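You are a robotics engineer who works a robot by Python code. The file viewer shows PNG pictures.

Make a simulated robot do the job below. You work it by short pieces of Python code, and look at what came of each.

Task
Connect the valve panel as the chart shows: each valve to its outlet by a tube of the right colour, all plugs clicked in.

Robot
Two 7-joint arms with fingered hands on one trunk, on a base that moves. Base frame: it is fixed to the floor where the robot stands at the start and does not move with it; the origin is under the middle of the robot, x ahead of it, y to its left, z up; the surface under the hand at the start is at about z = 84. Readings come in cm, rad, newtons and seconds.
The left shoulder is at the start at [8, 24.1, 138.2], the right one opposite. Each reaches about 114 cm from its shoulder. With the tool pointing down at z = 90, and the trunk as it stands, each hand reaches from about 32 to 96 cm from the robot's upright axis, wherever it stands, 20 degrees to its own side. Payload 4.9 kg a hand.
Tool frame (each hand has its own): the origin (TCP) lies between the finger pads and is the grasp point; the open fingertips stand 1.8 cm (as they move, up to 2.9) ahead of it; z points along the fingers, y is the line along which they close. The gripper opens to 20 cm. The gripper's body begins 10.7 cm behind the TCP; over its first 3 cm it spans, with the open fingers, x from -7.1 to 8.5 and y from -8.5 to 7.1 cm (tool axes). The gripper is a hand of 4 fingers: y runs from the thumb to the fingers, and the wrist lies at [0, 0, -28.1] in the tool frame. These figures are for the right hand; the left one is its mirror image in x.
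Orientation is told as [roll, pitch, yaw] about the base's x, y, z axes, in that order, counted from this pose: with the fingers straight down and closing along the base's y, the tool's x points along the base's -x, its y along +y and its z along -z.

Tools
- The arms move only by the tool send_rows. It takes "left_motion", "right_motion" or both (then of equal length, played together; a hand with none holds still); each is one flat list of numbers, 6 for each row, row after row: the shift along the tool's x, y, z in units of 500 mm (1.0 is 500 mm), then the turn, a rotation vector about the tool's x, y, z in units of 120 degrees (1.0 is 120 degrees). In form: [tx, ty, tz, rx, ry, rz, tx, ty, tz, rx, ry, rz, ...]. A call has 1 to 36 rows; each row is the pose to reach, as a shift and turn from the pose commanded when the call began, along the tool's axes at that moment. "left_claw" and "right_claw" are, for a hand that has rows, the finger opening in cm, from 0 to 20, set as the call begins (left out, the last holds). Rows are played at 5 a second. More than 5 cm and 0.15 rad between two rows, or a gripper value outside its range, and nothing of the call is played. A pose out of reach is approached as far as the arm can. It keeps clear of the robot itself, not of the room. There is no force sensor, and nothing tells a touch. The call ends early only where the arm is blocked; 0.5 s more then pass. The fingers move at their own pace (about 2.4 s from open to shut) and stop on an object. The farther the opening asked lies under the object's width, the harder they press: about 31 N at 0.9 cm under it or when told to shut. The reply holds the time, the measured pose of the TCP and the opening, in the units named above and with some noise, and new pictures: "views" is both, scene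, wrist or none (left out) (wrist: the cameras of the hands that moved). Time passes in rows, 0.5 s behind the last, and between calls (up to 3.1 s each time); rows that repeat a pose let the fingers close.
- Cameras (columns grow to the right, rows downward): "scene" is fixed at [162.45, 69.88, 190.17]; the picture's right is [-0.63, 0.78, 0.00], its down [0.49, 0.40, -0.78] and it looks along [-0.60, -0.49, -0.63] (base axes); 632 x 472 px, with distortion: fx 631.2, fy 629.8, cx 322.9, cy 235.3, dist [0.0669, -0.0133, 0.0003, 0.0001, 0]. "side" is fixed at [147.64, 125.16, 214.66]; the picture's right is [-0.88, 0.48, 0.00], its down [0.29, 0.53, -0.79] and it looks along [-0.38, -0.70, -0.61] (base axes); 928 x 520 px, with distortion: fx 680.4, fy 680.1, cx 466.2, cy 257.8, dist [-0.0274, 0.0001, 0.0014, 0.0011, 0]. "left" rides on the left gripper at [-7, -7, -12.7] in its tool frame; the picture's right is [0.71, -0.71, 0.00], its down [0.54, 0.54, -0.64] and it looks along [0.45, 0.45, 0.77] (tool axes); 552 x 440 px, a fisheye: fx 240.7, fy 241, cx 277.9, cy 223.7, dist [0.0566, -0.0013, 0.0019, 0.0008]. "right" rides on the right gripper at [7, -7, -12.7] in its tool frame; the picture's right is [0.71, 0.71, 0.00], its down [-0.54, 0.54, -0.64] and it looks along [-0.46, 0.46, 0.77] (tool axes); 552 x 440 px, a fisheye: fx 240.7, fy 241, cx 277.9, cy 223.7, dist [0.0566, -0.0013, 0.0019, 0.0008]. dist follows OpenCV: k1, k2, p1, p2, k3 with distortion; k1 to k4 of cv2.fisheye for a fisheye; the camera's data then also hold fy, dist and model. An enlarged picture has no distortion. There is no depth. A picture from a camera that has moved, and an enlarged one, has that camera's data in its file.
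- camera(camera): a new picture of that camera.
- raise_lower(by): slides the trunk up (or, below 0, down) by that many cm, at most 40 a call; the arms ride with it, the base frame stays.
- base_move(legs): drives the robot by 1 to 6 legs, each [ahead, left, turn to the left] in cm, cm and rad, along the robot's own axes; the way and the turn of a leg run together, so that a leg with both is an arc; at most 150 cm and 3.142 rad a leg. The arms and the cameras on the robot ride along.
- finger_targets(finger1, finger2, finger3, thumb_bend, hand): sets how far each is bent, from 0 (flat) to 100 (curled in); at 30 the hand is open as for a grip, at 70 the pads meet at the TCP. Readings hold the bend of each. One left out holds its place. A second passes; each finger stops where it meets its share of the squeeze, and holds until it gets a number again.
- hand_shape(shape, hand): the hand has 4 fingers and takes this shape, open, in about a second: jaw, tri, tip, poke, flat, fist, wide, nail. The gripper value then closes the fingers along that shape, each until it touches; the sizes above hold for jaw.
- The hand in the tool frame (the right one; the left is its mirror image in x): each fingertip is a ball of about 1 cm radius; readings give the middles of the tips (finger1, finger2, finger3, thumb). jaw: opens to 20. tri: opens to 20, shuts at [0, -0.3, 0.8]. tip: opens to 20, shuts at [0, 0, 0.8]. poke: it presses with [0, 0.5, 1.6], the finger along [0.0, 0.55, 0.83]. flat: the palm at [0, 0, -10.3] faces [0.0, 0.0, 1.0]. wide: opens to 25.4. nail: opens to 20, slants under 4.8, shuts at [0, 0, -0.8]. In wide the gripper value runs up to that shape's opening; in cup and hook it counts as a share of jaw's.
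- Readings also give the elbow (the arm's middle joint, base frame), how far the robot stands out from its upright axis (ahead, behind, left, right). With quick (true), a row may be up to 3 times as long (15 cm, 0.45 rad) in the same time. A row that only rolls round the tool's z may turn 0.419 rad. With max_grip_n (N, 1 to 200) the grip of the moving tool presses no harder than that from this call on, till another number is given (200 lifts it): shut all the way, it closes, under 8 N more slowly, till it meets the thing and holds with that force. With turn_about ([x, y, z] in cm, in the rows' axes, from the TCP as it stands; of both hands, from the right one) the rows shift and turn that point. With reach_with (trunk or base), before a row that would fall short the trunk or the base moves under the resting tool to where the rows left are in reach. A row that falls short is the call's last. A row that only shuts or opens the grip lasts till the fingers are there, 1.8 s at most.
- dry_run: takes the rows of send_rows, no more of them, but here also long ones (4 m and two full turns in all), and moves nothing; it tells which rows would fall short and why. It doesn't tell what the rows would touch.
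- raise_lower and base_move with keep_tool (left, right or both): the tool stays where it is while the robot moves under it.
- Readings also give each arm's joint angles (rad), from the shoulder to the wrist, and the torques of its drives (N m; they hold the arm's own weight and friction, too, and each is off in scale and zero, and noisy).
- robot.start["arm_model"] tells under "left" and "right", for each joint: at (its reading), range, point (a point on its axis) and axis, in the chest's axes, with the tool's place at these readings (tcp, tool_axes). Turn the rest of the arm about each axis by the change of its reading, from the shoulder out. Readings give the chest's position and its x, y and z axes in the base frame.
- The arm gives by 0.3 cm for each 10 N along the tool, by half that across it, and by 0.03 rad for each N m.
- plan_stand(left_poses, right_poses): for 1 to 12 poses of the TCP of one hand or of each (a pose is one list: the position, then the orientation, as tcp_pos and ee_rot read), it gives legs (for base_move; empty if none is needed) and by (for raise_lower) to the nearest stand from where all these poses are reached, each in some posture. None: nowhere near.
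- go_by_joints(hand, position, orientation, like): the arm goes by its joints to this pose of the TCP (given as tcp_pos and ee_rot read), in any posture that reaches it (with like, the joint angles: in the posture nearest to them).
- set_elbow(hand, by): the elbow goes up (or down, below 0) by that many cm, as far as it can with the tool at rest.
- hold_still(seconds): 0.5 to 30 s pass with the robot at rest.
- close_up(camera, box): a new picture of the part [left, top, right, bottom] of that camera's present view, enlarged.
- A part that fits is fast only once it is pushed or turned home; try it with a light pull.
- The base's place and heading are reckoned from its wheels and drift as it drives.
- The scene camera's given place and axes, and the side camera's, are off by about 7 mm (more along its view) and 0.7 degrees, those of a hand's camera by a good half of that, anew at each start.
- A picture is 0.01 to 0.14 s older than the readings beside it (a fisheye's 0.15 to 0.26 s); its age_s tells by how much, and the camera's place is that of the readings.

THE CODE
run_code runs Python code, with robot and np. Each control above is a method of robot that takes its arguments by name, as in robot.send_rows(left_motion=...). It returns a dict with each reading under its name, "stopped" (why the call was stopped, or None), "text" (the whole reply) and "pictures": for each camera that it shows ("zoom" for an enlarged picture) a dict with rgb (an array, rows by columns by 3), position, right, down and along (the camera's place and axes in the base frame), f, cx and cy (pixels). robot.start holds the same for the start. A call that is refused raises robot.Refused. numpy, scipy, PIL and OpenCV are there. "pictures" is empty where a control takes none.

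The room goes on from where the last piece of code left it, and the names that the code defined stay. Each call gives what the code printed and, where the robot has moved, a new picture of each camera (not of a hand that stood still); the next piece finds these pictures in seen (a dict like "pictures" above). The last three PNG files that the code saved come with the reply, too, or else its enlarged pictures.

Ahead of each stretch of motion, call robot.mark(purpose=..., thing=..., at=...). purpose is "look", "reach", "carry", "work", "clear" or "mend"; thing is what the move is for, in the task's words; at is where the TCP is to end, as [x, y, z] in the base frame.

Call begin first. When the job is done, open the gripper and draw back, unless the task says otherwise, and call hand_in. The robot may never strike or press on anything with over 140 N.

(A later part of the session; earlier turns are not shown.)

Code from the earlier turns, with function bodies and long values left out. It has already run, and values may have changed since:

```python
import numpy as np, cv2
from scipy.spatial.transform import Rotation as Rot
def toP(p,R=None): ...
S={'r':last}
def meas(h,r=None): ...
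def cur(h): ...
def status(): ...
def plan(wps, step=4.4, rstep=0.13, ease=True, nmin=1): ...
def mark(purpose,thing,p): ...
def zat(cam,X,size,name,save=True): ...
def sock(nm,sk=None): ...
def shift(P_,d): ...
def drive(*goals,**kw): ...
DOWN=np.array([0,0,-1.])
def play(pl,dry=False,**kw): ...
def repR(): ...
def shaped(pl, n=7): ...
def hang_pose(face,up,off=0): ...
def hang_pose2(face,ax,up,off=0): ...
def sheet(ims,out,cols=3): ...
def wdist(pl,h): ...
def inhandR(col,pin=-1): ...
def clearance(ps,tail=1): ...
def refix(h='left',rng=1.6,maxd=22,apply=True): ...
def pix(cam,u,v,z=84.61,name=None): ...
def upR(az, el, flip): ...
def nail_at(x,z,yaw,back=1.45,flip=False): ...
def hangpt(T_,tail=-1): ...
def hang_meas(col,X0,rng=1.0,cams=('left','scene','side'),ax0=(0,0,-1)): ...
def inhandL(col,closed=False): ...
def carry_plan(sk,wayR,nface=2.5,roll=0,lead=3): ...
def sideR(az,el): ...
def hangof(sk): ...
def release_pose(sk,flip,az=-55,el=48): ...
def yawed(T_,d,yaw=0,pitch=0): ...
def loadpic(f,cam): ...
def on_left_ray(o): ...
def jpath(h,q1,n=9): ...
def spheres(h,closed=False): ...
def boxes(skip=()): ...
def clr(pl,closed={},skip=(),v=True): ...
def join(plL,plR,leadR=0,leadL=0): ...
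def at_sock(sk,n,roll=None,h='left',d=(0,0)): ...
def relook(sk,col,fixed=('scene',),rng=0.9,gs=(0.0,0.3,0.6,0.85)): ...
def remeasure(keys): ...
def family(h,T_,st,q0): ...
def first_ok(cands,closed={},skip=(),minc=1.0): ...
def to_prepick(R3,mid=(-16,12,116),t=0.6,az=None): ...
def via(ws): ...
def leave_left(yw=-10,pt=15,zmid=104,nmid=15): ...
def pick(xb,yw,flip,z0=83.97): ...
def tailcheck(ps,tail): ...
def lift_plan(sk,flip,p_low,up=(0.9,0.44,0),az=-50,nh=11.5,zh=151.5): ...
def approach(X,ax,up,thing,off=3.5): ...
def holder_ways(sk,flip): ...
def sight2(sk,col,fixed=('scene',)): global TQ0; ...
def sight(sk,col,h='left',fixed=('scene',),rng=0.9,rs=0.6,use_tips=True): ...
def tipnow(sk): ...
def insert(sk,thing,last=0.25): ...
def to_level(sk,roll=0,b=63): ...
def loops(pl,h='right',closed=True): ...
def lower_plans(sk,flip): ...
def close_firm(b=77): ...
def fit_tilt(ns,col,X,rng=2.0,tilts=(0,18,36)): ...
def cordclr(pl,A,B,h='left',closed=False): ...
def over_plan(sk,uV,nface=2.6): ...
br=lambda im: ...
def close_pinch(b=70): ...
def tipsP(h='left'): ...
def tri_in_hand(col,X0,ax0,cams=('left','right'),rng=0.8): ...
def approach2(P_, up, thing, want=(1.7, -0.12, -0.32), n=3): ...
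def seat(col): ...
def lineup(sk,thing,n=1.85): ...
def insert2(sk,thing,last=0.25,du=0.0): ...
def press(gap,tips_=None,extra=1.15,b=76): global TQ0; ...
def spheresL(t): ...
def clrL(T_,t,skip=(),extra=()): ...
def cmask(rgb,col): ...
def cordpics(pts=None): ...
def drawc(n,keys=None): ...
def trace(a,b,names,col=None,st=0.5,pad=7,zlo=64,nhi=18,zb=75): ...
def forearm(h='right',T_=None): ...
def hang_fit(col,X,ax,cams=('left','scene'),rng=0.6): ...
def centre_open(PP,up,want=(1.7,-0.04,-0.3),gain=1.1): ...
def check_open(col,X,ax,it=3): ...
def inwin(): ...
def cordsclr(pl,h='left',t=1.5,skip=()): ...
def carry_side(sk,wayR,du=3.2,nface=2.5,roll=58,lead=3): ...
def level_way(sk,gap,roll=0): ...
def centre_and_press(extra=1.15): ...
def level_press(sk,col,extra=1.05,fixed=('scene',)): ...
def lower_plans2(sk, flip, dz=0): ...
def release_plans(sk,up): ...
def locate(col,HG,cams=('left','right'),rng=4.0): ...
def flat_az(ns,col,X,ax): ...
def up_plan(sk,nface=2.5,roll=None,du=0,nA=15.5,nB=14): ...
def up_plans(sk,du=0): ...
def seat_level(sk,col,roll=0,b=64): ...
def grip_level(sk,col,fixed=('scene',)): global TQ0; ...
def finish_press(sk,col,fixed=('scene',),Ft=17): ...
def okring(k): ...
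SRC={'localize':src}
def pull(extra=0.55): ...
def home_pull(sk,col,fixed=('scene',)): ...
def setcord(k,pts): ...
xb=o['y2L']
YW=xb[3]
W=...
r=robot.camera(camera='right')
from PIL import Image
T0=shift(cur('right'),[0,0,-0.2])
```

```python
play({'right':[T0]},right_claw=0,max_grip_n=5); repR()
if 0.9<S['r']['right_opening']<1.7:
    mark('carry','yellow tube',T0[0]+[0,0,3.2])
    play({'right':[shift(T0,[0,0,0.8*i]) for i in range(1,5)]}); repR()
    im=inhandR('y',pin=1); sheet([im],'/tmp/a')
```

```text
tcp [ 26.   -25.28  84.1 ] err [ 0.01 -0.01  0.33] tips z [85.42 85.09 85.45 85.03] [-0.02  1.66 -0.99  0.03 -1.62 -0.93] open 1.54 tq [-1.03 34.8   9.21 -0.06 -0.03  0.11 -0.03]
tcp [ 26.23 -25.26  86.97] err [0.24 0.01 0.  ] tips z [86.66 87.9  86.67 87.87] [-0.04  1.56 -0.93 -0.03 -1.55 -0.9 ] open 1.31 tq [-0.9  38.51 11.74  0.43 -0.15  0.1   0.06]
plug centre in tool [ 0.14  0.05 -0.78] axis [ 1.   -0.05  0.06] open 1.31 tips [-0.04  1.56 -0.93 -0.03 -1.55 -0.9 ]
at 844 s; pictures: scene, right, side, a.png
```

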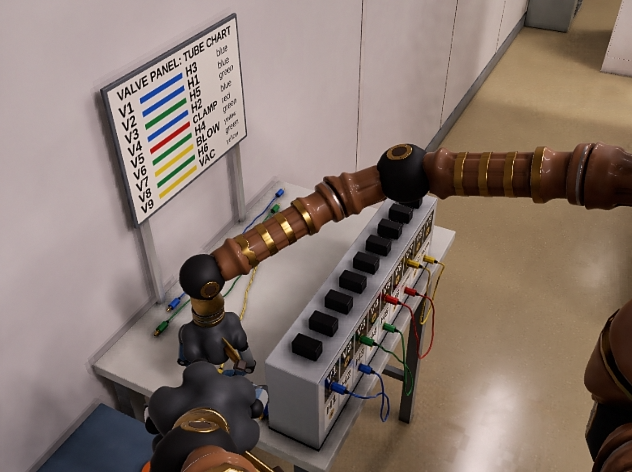

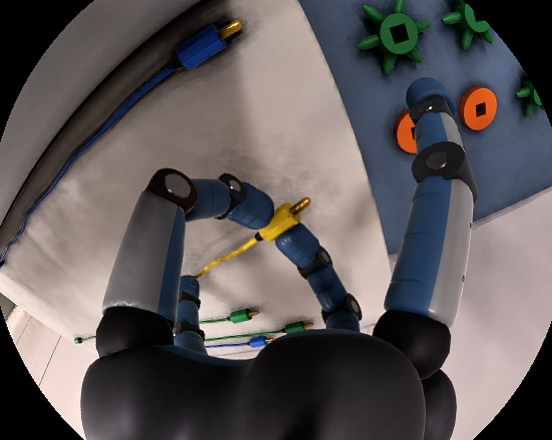

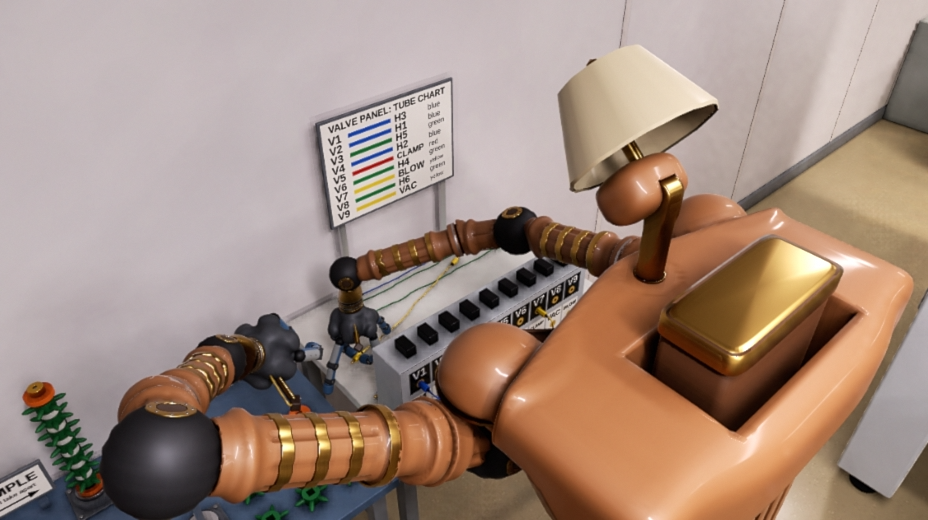

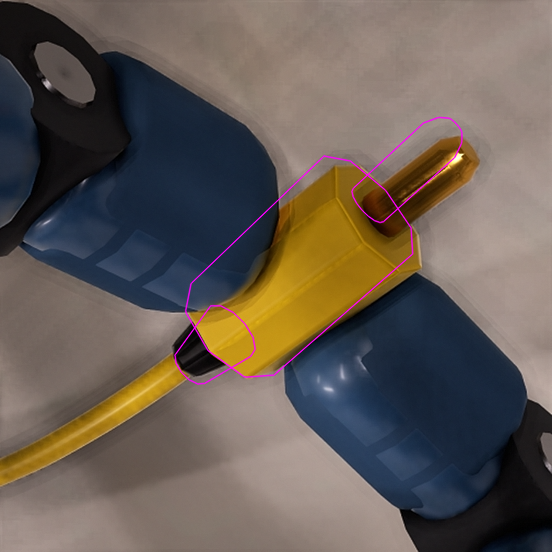

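```python
print([ (w[0]) for w in W])
pl=plan({'right':W}); print(len(pl['right']))
pl=first_ok([pl],{'right':True},minc=0.5); print(pl is not None)
```

```text
[array([ 23., -29.,  98.]), array([ 16., -34., 110.]), array([ 10., -36., 116.])]
14
rows 14 every row is in reach
right panel 4.4 (row 0, at [  7.   -7.  -12.7]); table 4.6 (row 0, at [-12.6   0.   -1. ]); blocks 6.1 (row 0, at [  7.   -7.  -12.7])
candidate 0
True
at 844 s; pictures: scene, side
```

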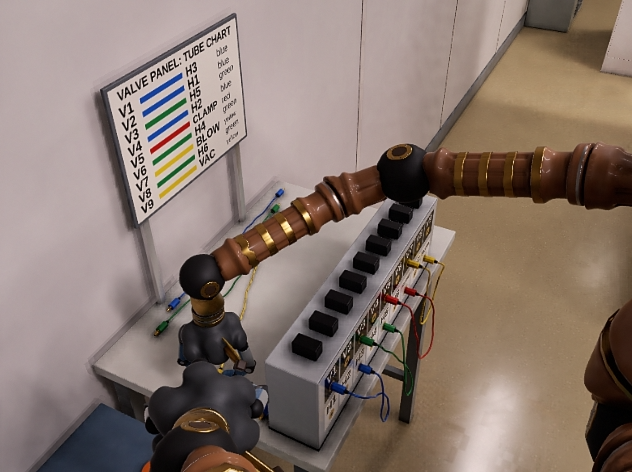

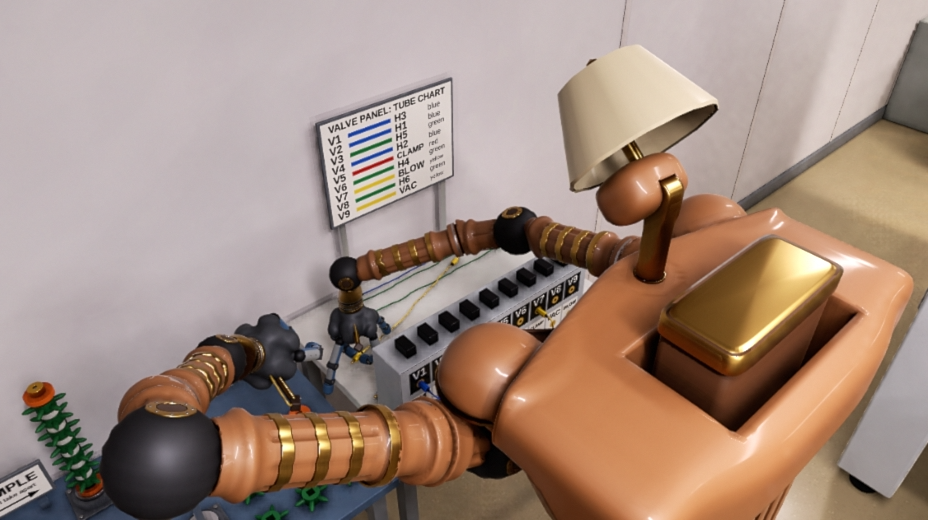

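```python
mark('carry','yellow tube',W[-1][0])
play(pl,right_claw=0,max_grip_n=12); repR(); status()
```

```text
tcp [  9.91 -35.96 116.04] err [-0.09  0.04  0.04] tips z [125.12 116.54 106.31 116.57] [ 0.    1.63 -0.85  0.01 -1.32 -0.89] open 1.18 tq [-0.99 31.84 16.56  3.07 -0.37  1.76  0.06]
t 847.7 base [20.27 52.42] -90.5 chest z 138.2
left tcp [ 50.13  -6.45 121.02] err [-0.1  -0.06  0.12] [0. 0. 0.] elbow [ 82.82  38.72 160.65] q [ 1.54  2.12 -1.9   2.27 -0.16  0.31  1.78] bend [62.0, 100.0, 62.0, 93.0]
right tcp [  9.91 -35.96 116.04] err [-0.09  0.04  0.04] [-0.11 -0.09  0.14] elbow [-32.93  11.94 129.06] q [ 0.81  1.36 -1.49  1.71  1.13 -0.76  1.87] bend [25.0, 74.0, 26.0, 63.0]
at 848 s; pictures: scene, right, side
```

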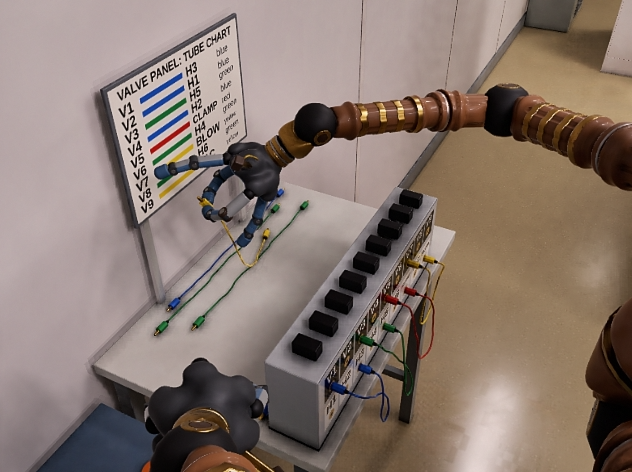

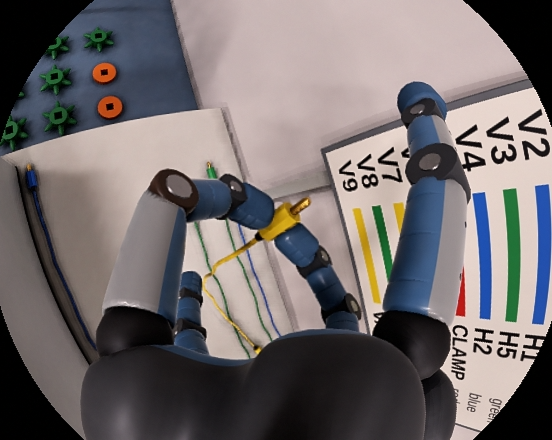

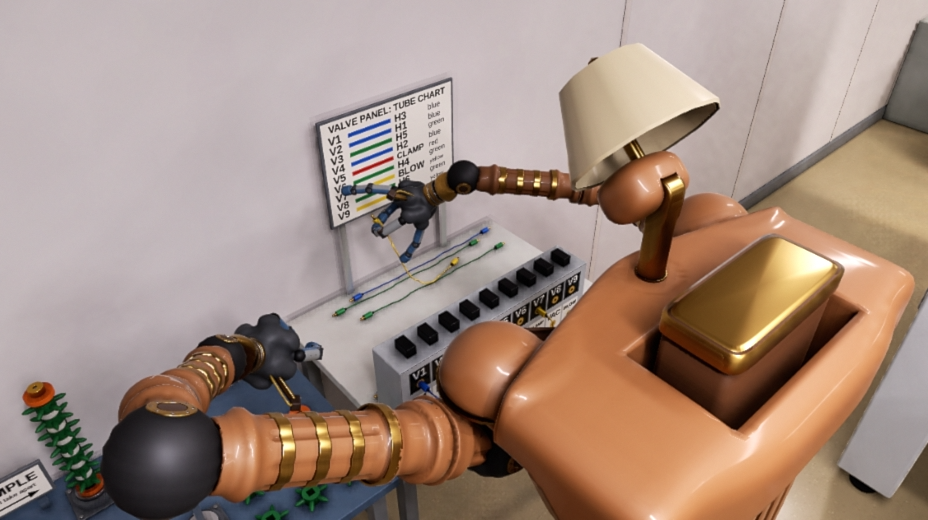

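```python
mark('carry','yellow tube',cur('right')[0]+[-52.3,18.6,0])
r=drive([-32,71,np.radians(-90)]); print(r.get('stopped')); status(); repR()
```

```text
None
t 851.6 base [-31.06  71.22] -89.1 chest z 138.21
left tcp [ -0.17  12.82 120.94] err [0. 0. 0.] [0. 0. 0.] elbow [ 31.72  59.1  160.5 ] q [ 1.54  2.12 -1.9   2.27 -0.16  0.31  1.78] bend [62.0, 100.0, 62.0, 93.0]
right tcp [-39.81 -17.52 116.07] err [0. 0. 0.] [0. 0. 0.] elbow [-83.31  29.75 129.03] q [ 0.81  1.36 -1.49  1.71  1.13 -0.76  1.87] bend [26.0, 73.0, 26.0, 63.0]
tcp [-39.81 -17.52 116.07] err [0. 0. 0.] tips z [125.01 116.57 106.17 116.6 ] [ 0.    1.63 -0.85  0.01 -1.32 -0.89] open 1.18 tq [-1.6  31.41 16.44  2.91 -0.24  1.9   0.02]
at 852 s; pictures: scene, right, left, side
```

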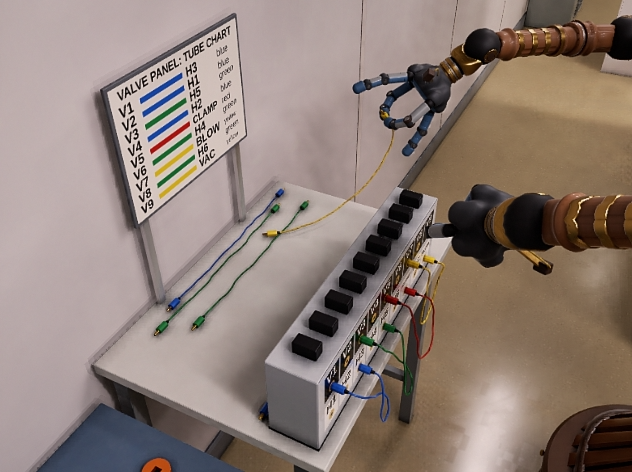

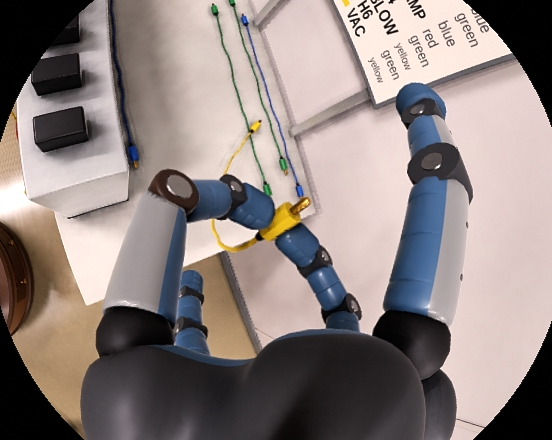

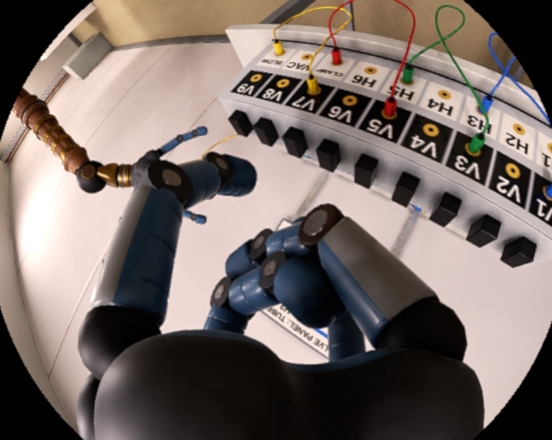

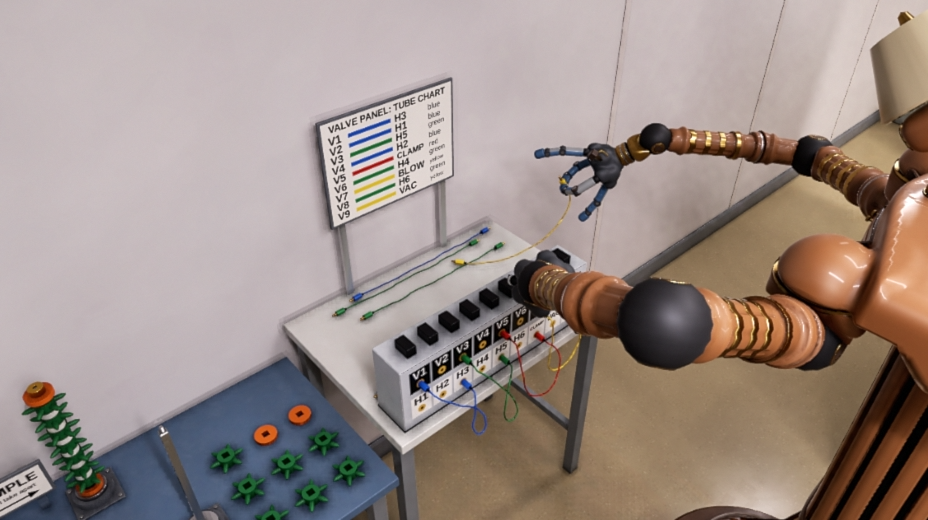

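```python
print(SRC['refix'])
refix(); status()
```

```text
    near=[k for k in ALL if okring(k) and np.linalg.norm(sock(k)-p)<maxd+10 and np.linalg.norm(proj(cn,sock(k))[0]-[278,224])<250 and (sock(k)-cn['position'])@cn['along']>3]
left [('V4', 60), ('V3', 44), ('V5', 43), ('V6', 53)] shift [ 0.27  0.05 -0.09] rot [-0.1   0.09 -0.12] res 1.0
true - reckoned [ 0.39 -0.17 -0.05]
t 851.6 base [-30.67  71.05] -89.1 chest z 138.21
left tcp [  0.22  12.65 120.94] err [0. 0. 0.] [0. 0. 0.] elbow [ 32.11  58.93 160.5 ] q [ 1.54  2.12 -1.9   2.27 -0.16  0.31  1.78] bend [62.0, 100.0, 62.0, 93.0]
right tcp [-39.41 -17.69 116.07] err [0. 0. 0.] [0. 0. 0.] elbow [-82.92  29.58 129.03] q [ 0.81  1.36 -1.49  1.71  1.13 -0.76  1.87] bend [26.0, 73.0, 26.0, 63.0]
at 852 s; pictures: 1253_zoom.png
```

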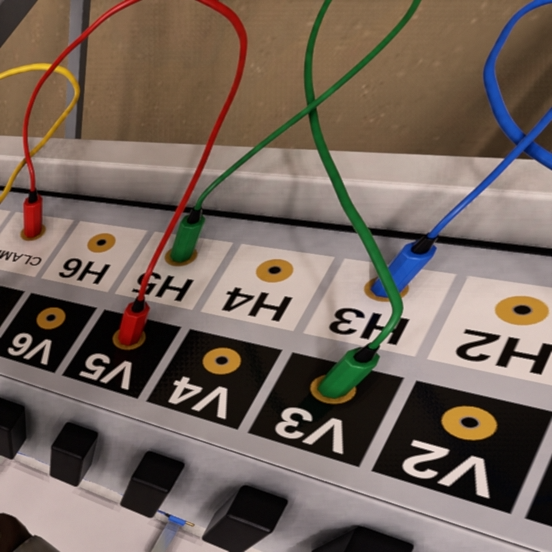

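```python
print(pix('scene',272,234),pix('side',459,262))
a=zat('scene',pix('scene',272,234),110,'a',0); b=zat('side',pix('side',459,262),110,'b',0); c=zat('right',pix('side',459,262),110,'c',0)
sheet([a['rgb'],b['rgb'],c['rgb']],'/tmp/a',2)
```

```text
[-21.2  -41.45  84.61] [-21.34 -41.79  84.61]
at 852 s; pictures: a.png
```

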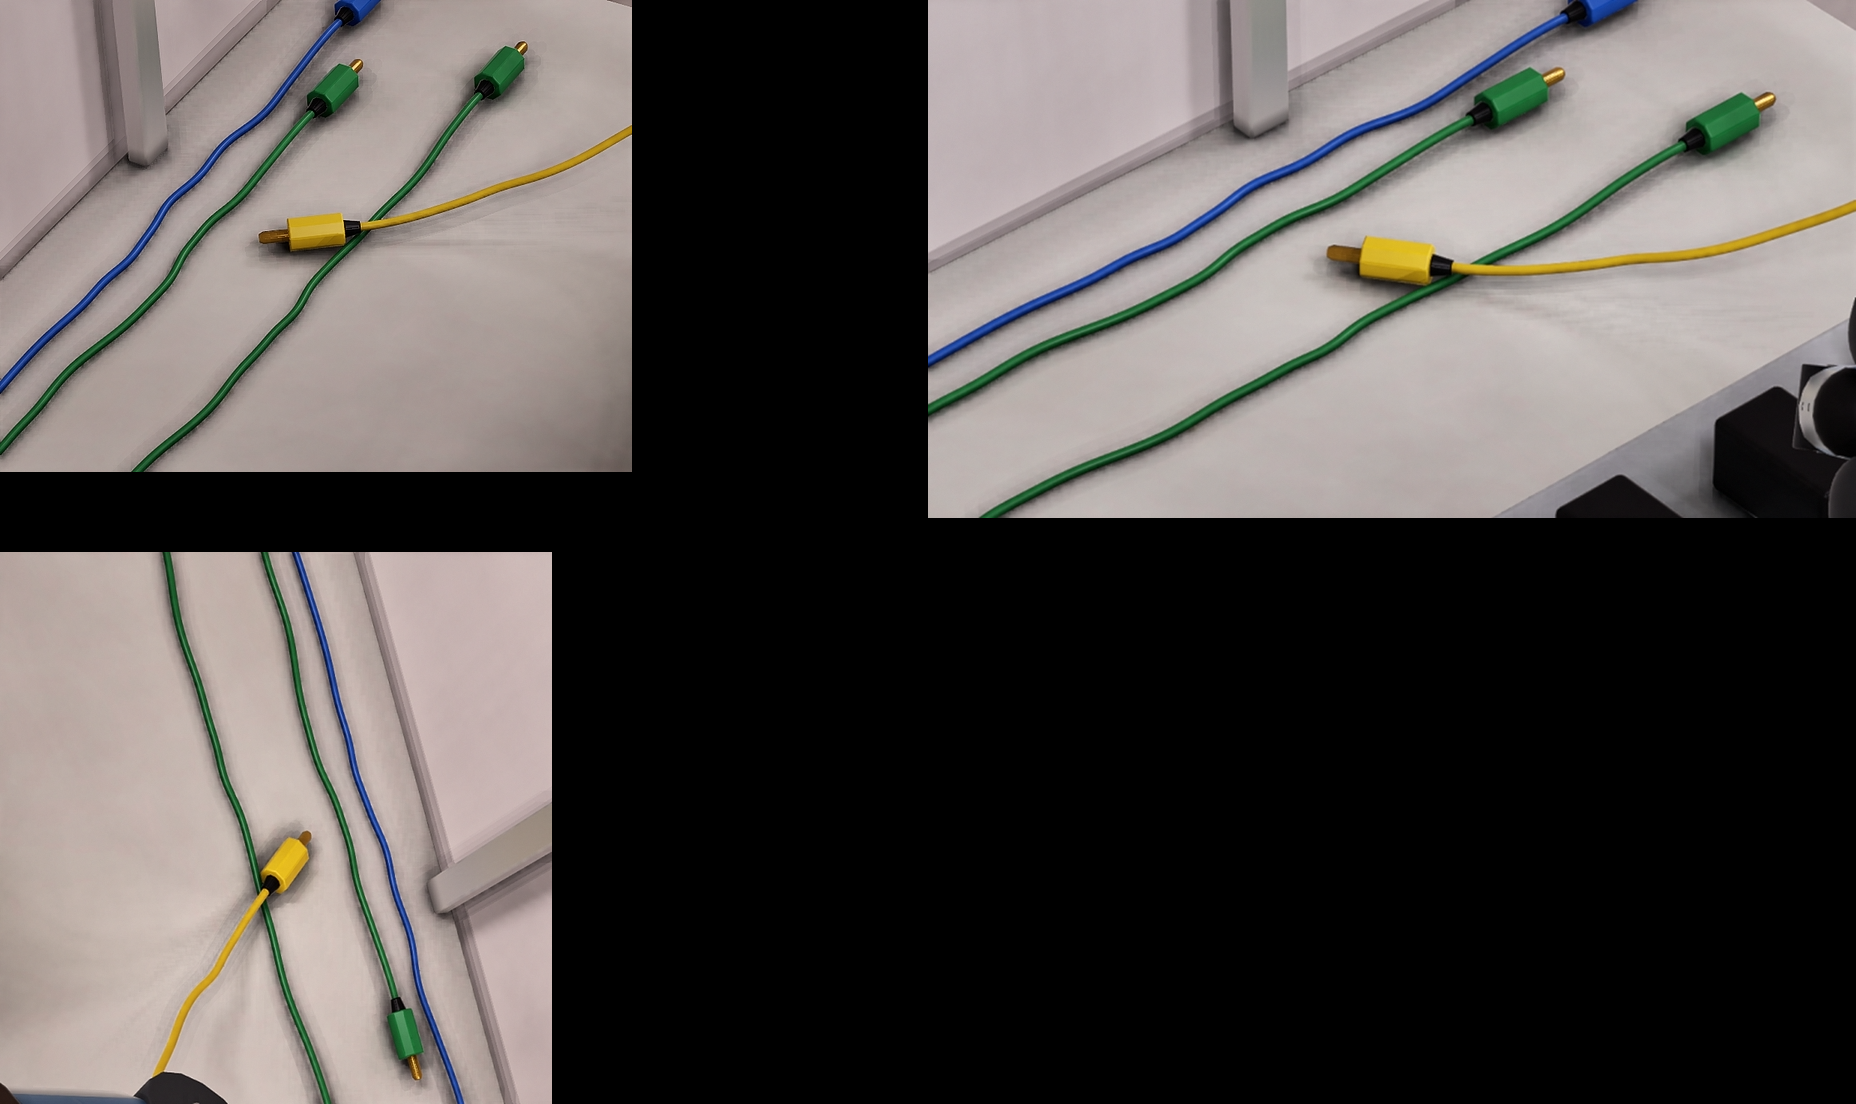

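```python
def lift_plan2(sk,flip,pre,p_low,up=(0.9,0.44,0),az=-50,nh=11.5,zh=151.5):
    u=sock(sk)[0]+0.8; pl_=np.array(p_low,float)
    way=list(pre)+[(np.array([pl_[0],pl_[1],141.]),upR(-60,25,flip)),(np.array([0.8*pl_[0]+0.2*u,pl_[1]+1,165.]),upR(-62,14,flip)),(np.array([0.5*(pl_[0]+u),-11,170.]),upR(az-6,12,flip)),(np.array([0.1*pl_[0]+0.9*u,nh-3.5,168.]),upR(az,12,flip)),(np.array([u,nh,zh]),upR(az,15,flip))]
    plR=shaped(plan({'right':way},ease=False,step=4.0))['right']; tl=-1 if flip else 1
    HG=hangpt(plR[-1],tl); print('panel clearance of the hanging plug',clearance(plR,tl).min(),'hang',HG)
    plL=plan({'left':[hang_pose(HG,up,8)]},step=3.2)['left']
    return {'right':plR,'left':[cur('left')]*(len(plR)-len(plL))+plL},HG
UPH=np.array([0.9,0.44,0])
pl,HG=lift_plan2('V9',True,[(np.array([-25,-34.5,127.]),upR(-58,30,True))],(-22,-37.5),UPH)
far=np.array([-20.3,-42.5,84.6])
print([(round(np.linalg.norm(p-far),1),round(np.linalg.norm((p-far)[:2]),1)) for p,R in pl['right'][:20]])
print(wdist(pl,'right'),wdist(pl,'left'))
pl=first_ok([pl],{'right':True}); print(pl is not None)
print(cordsclr(pl,'left',62) if pl else None)
```

```text
panel clearance of the hanging plug 8.0 hang [-26.1   13.08  99.98]
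[(np.float64(44.1), np.float64(30.8)), (np.float64(43.4), np.float64(29.6)), (np.float64(42.7), np.float64(28.0)), (np.float64(41.8), np.float64(25.8)), (np.float64(41.0), np.float64(23.2)), (np.float64(40.6), np.float64(20.2)), (np.float64(40.7), np.float64(16.9)), (np.float64(41.8), np.float64(13.9)), (np.float64(43.6), np.float64(11.4)), (np.float64(46.1), np.float64(9.3)), (np.float64(49.2), np.float64(7.7)), (np.float64(52.6), np.float64(6.7)), (np.float64(56.3), np.float64(6.0)), (np.float64(60.2), np.float64(5.7)), (np.float64(64.1), np.float64(5.5)), (np.float64(68.1), np.float64(5.6)), (np.float64(71.8), np.float64(6.1)), (np.float64(75.3), np.float64(7.2)), (np.float64(78.3), np.float64(8.8)), (np.float64(80.9), np.float64(10.9))]
[63. 64. 65. 67. 68. 70. 73. 75. 77. 78. 79. 80. 81. 82. 82. 83. 83. 83. 82. 81. 79. 76. 74. 71. 68. 65. 62. 58. 55. 52. 49. 47. 44. 42. 41. 40. 39.
 39.] [44. 44. 44. 44. 44. 44. 44. 44. 44. 44. 44. 44. 44. 44. 44. 44. 44. 44. 44. 44. 44. 44. 44. 44. 44. 44. 44. 44. 44. 43. 42. 42. 41. 41. 41. 41. 42.
 42.]
rows 38 every row is in reach
right chart 8.9 (row 10, at [12.6  0.  -1. ]); panel 10.6 (row 4, at [-12.6   0.   -1. ]); blocks 12.5 (row 4, at [-12.6   0.   -1. ])
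left V7 8.3 (row 37, at [ 6.   0.  -1.2]); panel 10.3 (row 35, at [ 6.   0.  -1.2]); blocks 11.1 (row 33, at [ 6.   0.  -1.2])
hands 26.6 (row 37)
candidate 0
True
left to cords: []
None
at 852 s; pictures: scene, side
```

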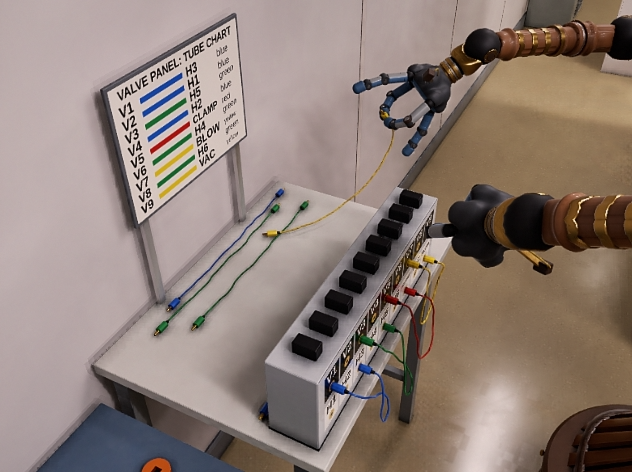

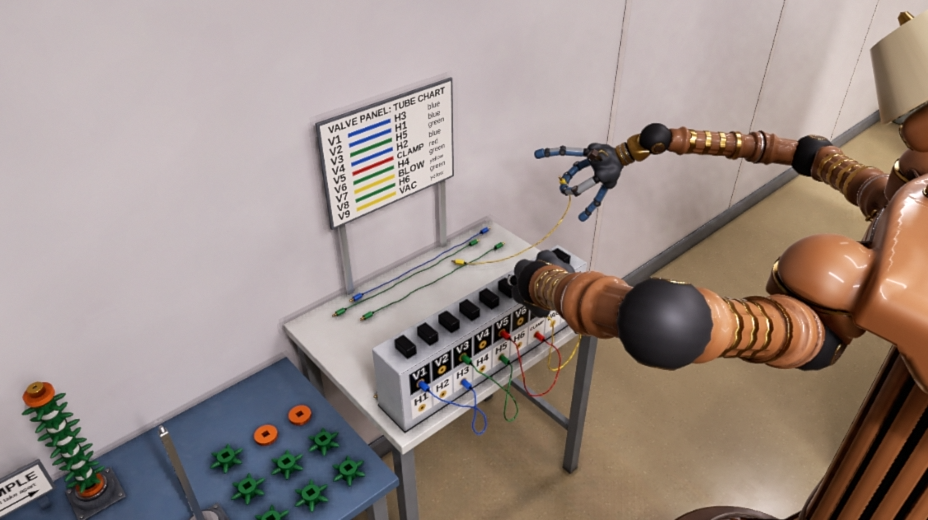

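```python
def trim36(pl):
    n=len(next(iter(pl.values())))
    if n<=36 or n>40: return pl
    q={h:pl[h][:35]+[pl[h][-1]] for h in pl}
    if all(np.linalg.norm(q[h][-1][0]-q[h][-2][0])<4.5 and np.linalg.norm(Rot.from_matrix(q[h][-1][1]@q[h][-2][1].T).as_rotvec())<0.14 for h in q): return q
    return pl
pl2=trim36(pl); print(len(pl2['left']))
mark('carry','yellow tube',pl2['right'][-1][0])
play(pl2); status(); repR()
```

```text
38
t 861.8 base [-30.66  71.05] -89.1 chest z 138.49
left tcp [-18.3   16.96 102.16] err [-0.01  0.05 -0.13] [-0.07  0.15  0.17] elbow [ 30.06  39.06 147.15] q [ 1.05  1.82 -2.28  2.33 -0.29 -0.15  1.64] bend [62.0, 100.0, 62.0, 92.0]
right tcp [-24.69  11.58 151.6 ] err [0.08 0.08 0.1 ] [0.21 0.2  0.15] elbow [-81.33  27.82 146.21] q [ 0.74  1.7  -1.    2.41  0.93 -1.2   2.73] bend [26.0, 74.0, 26.0, 63.0]
tcp [-24.69  11.58 151.6 ] err [0.08 0.08 0.1 ] tips z [162.51 151.82 140.13 151.84] [ 0.    1.63 -0.85  0.01 -1.32 -0.89] open 1.19 tq [-1.33 22.8  11.93 -6.57 -1.82  1.06  0.04]
at 862 s; pictures: scene, right, left, side
```

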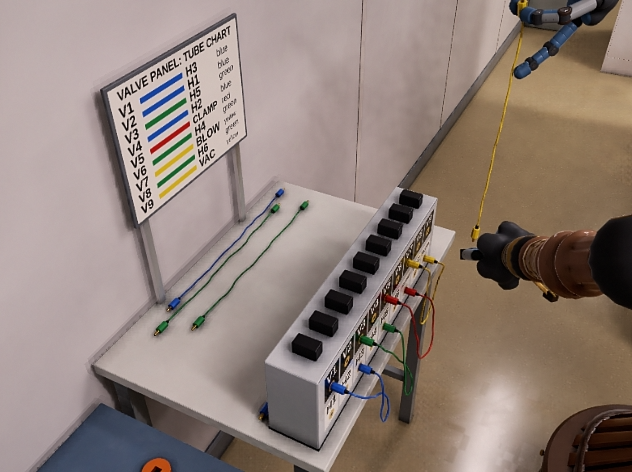

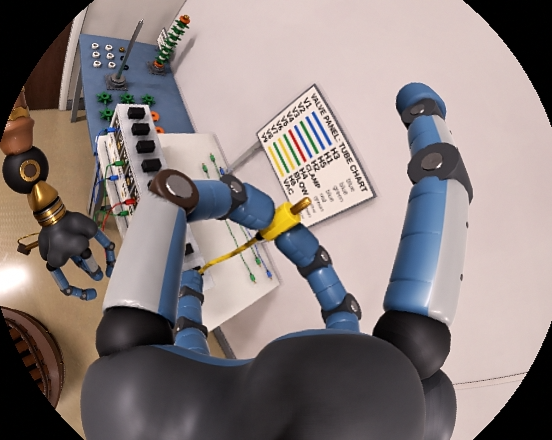

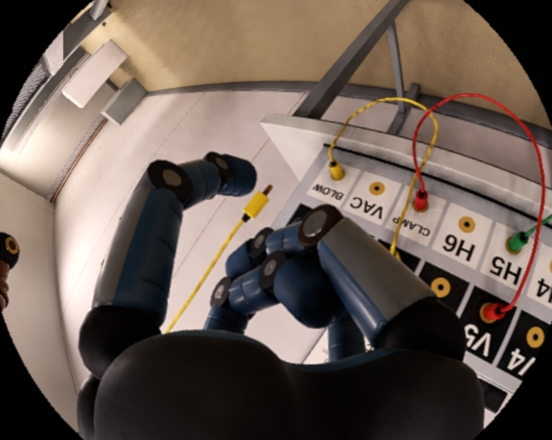

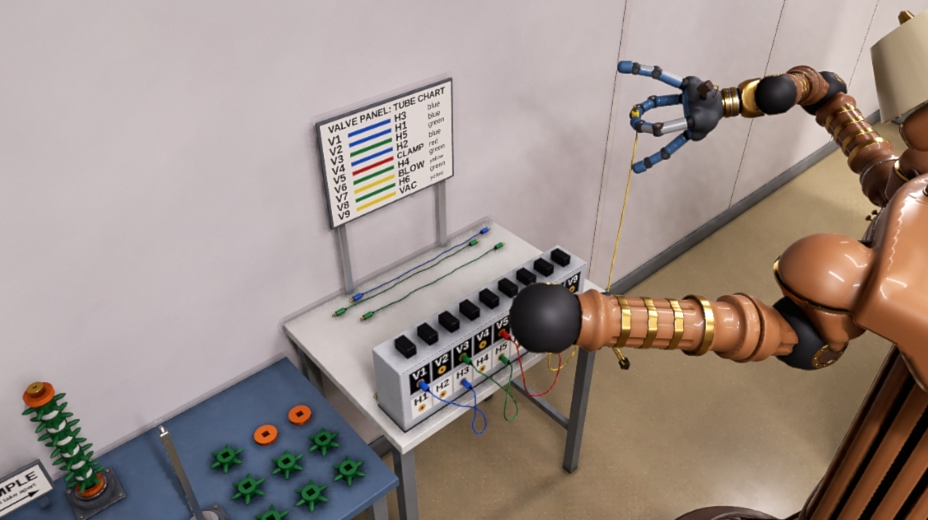

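```python
refix()
X,R_,az=hang_fit('y',HG,DOWN,rng=2.0); print(X,az)
```

```text
left [('V6', 49), ('V5', 45), ('H6', 58), ('H5', 35), ('H8', 42)] shift [ 0.01  0.02 -0.11] rot [-0.02  0.01 -0.02] res 0.4
true - reckoned [-0.09 -0.22 -0.09]
['wleft'] [-25.57  11.56  99.94] axis [ 0.08  0.01 -1.  ] d [ 0.11  0.43 -0.45] [ 2.4 -0.5 -4.5] ['130/146']
['wscene'] [-25.75  11.49  99.92] axis [ 0.04 -0.04 -1.  ] d [-0.07  0.   -0.03] [ 3.8  2.3 -2.2] ['91/107']
tri [-25.68  11.48  99.94] [0.03 0.03]
axis [ 0.03 -0.04 -1.  ] flat normals at az 42 +45k [np.int64(215), np.int64(214), np.int64(205)]
left only left face from pinch (ax,left,up) [ 1.67 -1.47 -8.02] axis left/up deg [-3.   0.4]
tri left face from pinch (ax,left,up) [ 1.7  -1.51 -8.14] axis left/up deg [-3.   0.4]
[-25.66  11.47  99.92] 42.09094672909893
at 863 s; pictures: a.png
```

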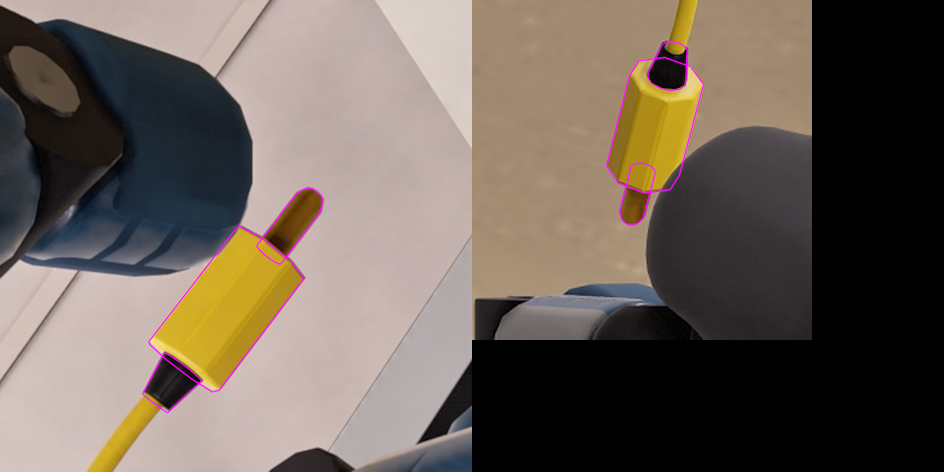

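```python
ax=R_[:,0]; UPH=np.array([np.cos(np.radians(42)),np.sin(np.radians(42)),0])
T1=hang_pose2(X,ax,UPH,2.5); pl=plan({'left':[T1]},step=2.5); pl=first_ok([pl]); cordsclr(pl)
mark('reach','yellow tube',T1[0]); play(pl); status()
```

```text
rows 4 every row is in reach
left V7 7.9 (row 1, at [ 6.   0.  -1.2]); panel 8.6 (row 3, at [ 6.   0.  -1.2]); blocks 10.1 (row 3, at [ 6.   0.  -1.2])
candidate 0
left to cords: []
t 864.5 base [-30.75  70.82] -89.1 chest z 138.23
left tcp [-23.25  13.69 102.29] err [ 0.09 -0.03  0.09] [ 0.13  0.2  -0.14] elbow [ 24.56  32.25 145.94] q [ 0.85  1.8  -2.29  2.41 -0.13 -0.64  1.73] bend [62.0, 100.0, 62.0, 93.0]
right tcp [-24.82  11.32 151.6 ] err [0.05 0.04 0.1 ] [0.25 0.15 0.31] elbow [-81.42  27.52 146.25] q [ 0.74  1.7  -1.    2.41  0.93 -1.2   2.73] bend [26.0, 74.0, 26.0, 63.0]
at 864 s; pictures: scene, left, side
```

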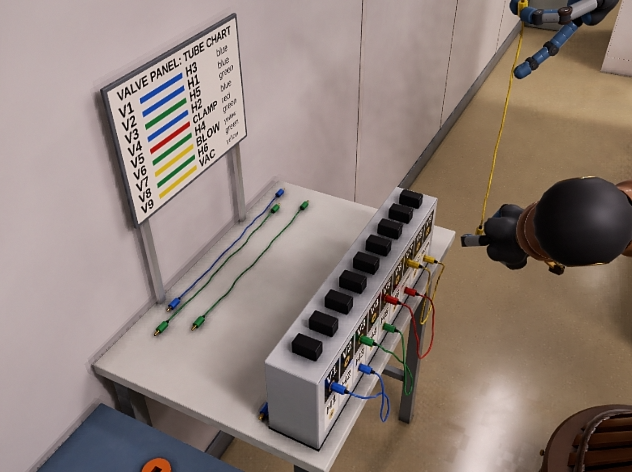

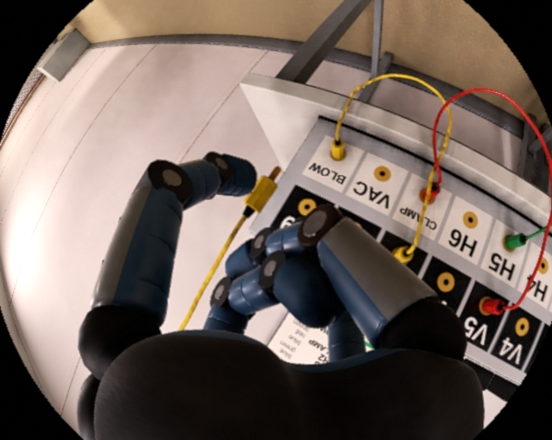

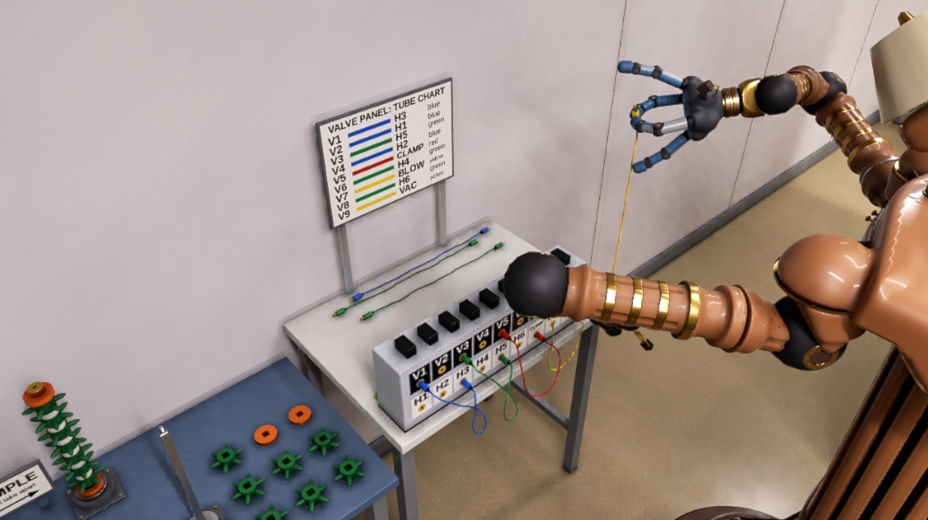

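```python
PP=check_open('y',X,ax)
```

```text
left face from pinch (ax,left,up) [ 1.83  0.34 -2.65] axis left/up deg [0.2 0. ]
[-25.92  11.6   99.92] flats off by 3 [(157, 0.0), (158, 0.0), (156, 0.02)]
at 864 s; pictures: a.png
```

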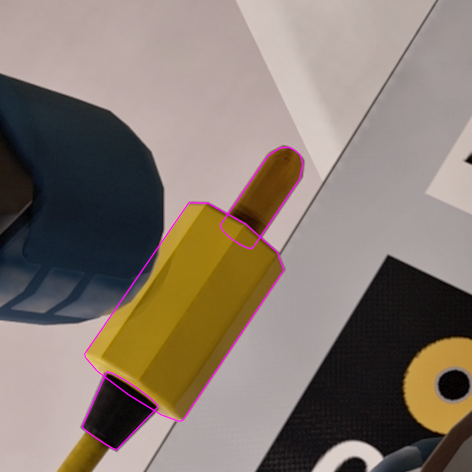

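```python
approach2(PP,UPH,'yellow tube',want=(1.72,-0.05,-0.27))
```

```text
rows 3 every row is in reach
left panel 7.3 (row 2, at [ 6.   0.  -1.2]); V7 8.3 (row 0, at [ 6.   0.  -1.2]); blocks 8.8 (row 2, at [ 6.   0.  -1.2])
candidate 0
t 866.2 base [-30.75  70.82] -89.1 chest z 138.09
left tcp [-25.36  12.4  102.15] err [ 0.01 -0.01  0.05] [-0.07  0.03 -0.27] elbow [ 22.63  30.37 145.75] q [ 0.78  1.8  -2.28  2.38 -0.09 -0.65  1.74] bend [62.0, 100.0, 62.0, 93.0]
right tcp [-24.84  11.32 151.55] err [0.02 0.04 0.05] [0.36 0.2  0.31] elbow [-81.42  27.52 146.25] q [ 0.74  1.7  -1.    2.41  0.94 -1.2   2.73] bend [26.0, 74.0, 26.0, 63.0]
at 866 s; pictures: scene, left, side
```

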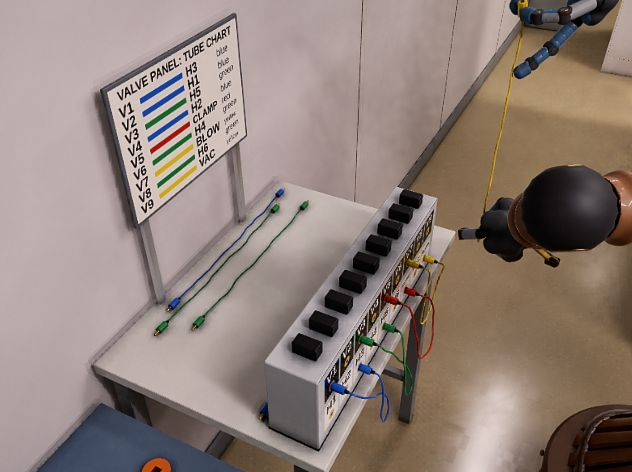

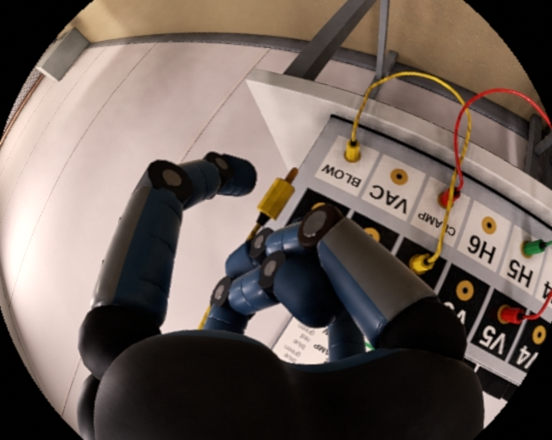

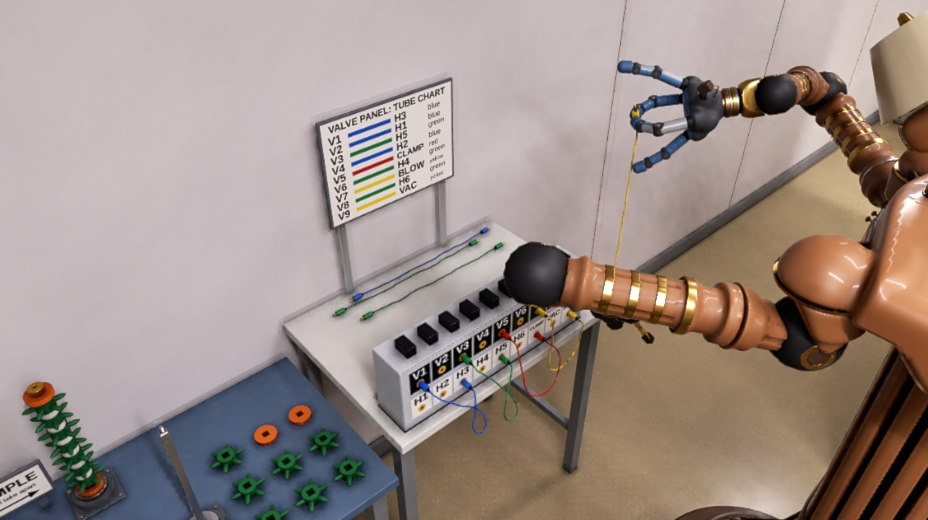

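```python
PP=check_open('y',PP[0],PP[1][:,0]); print(inwin())
```

```text
left face from pinch (ax,left,up) [ 1.86  0.17 -0.07] axis left/up deg [0.7 0.3]
[-25.99  11.9   99.73] flats off by 1 [(190, 0.0), (193, 0.0), (192, 0.0)]
False
at 866 s; pictures: a.png
```

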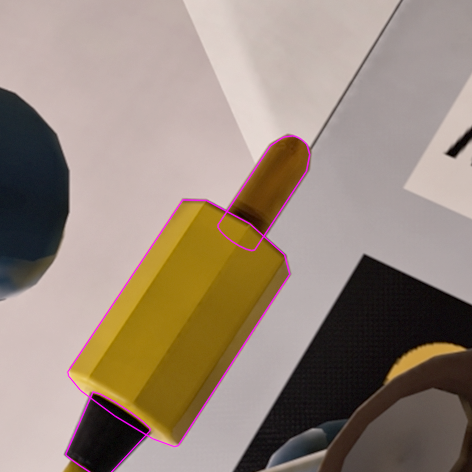

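```python
centre_open(PP,UPH,gain=0.9)
```

```text
move [ 0.03  0.27 -0.15]
at 867 s; pictures: scene, side
```

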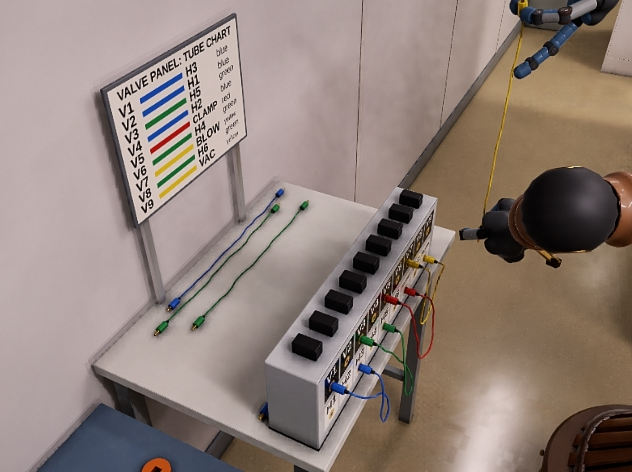

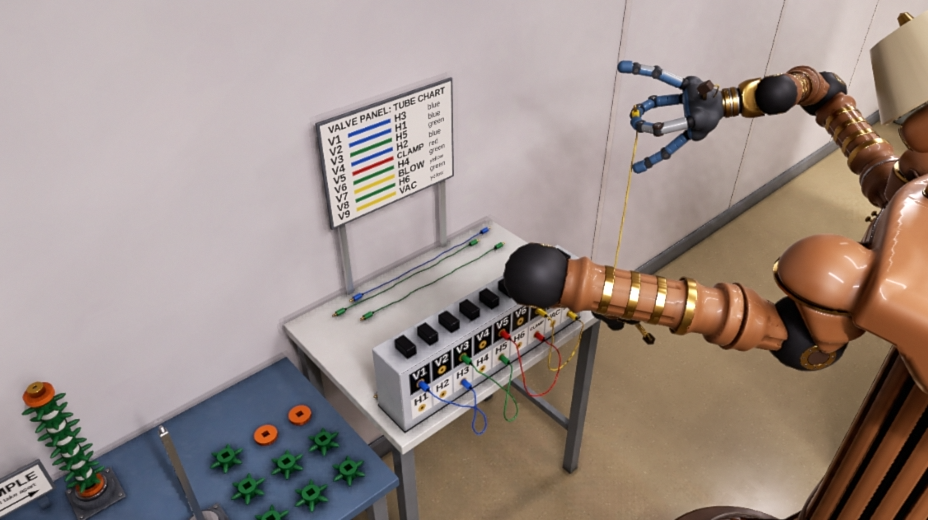

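```python
PP=check_open('y',PP[0],PP[1][:,0]); print(inwin())
```

```text
left face from pinch (ax,left,up) [ 1.68  0.04 -0.26] axis left/up deg [0.7 0.2]
[-26.01  12.01  99.79] flats off by 1 [(189, 0.0), (191, 0.0), (189, 0.0)]
True
at 867 s; pictures: a.png
```

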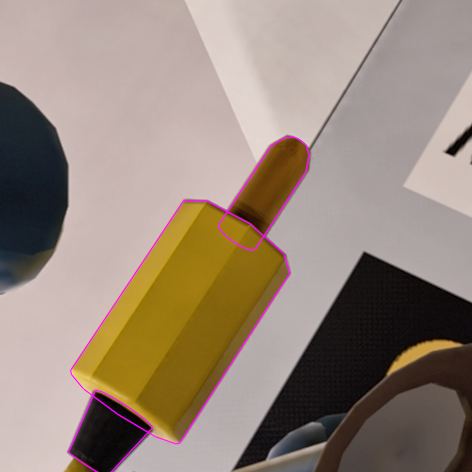

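```python
print(close_pinch(72))
```

```text
bend [67.0, 100.0, 67.0, 92.0] spacing 2.99 [-1.47 -0.02  1.01  1.52  0.04  1.09]
True
at 869 s; pictures: scene, left, side
```

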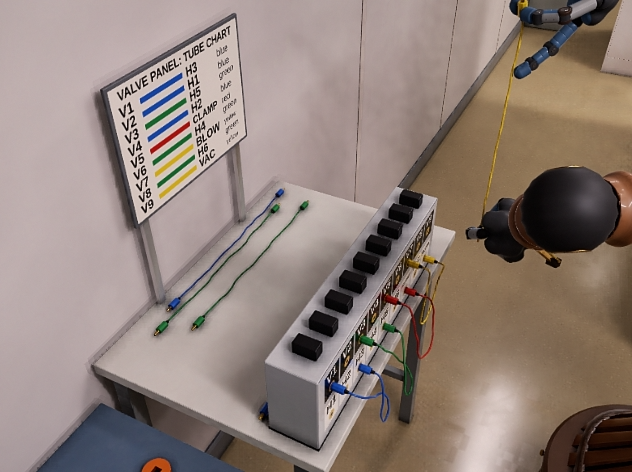

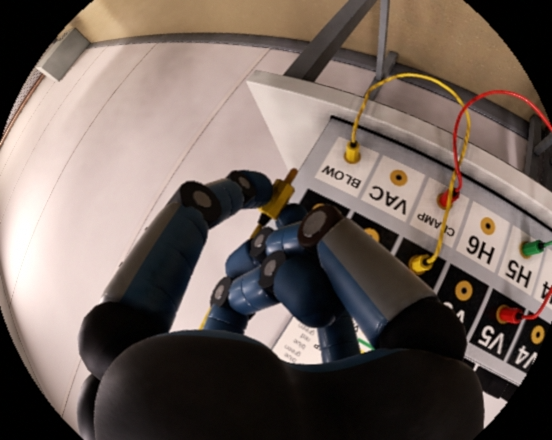

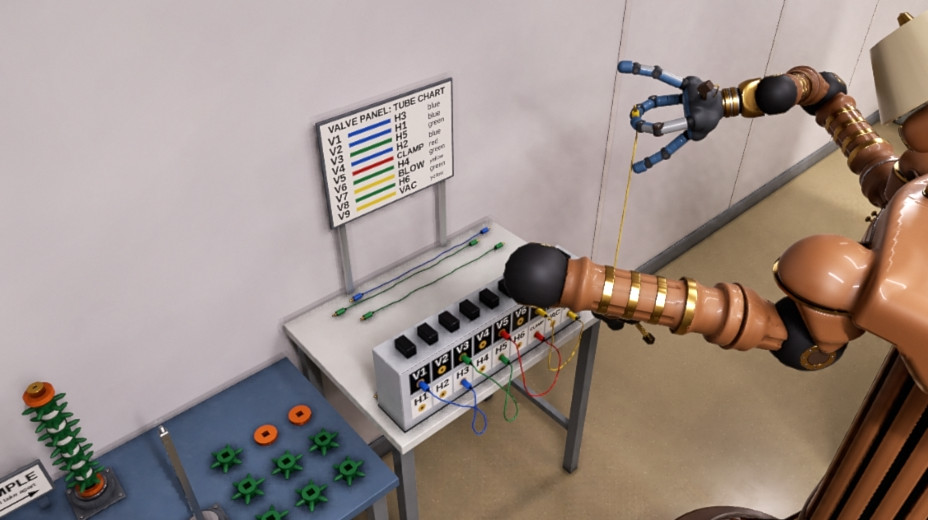

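```python
seat('y')
```

```text
left face from pinch (ax,left,up) [ 1.74  0.01 -0.42] axis left/up deg [2.5 0.3]
edges 136
by tips left face from pinch (ax,left,up) [ 1.64  0.16 -0.08] axis left/up deg [2.5 0.3]
rel to tips [1.55 0.18 0.04] roll 2.0 spacing 2.99
at 873 s; pictures: a.png
```

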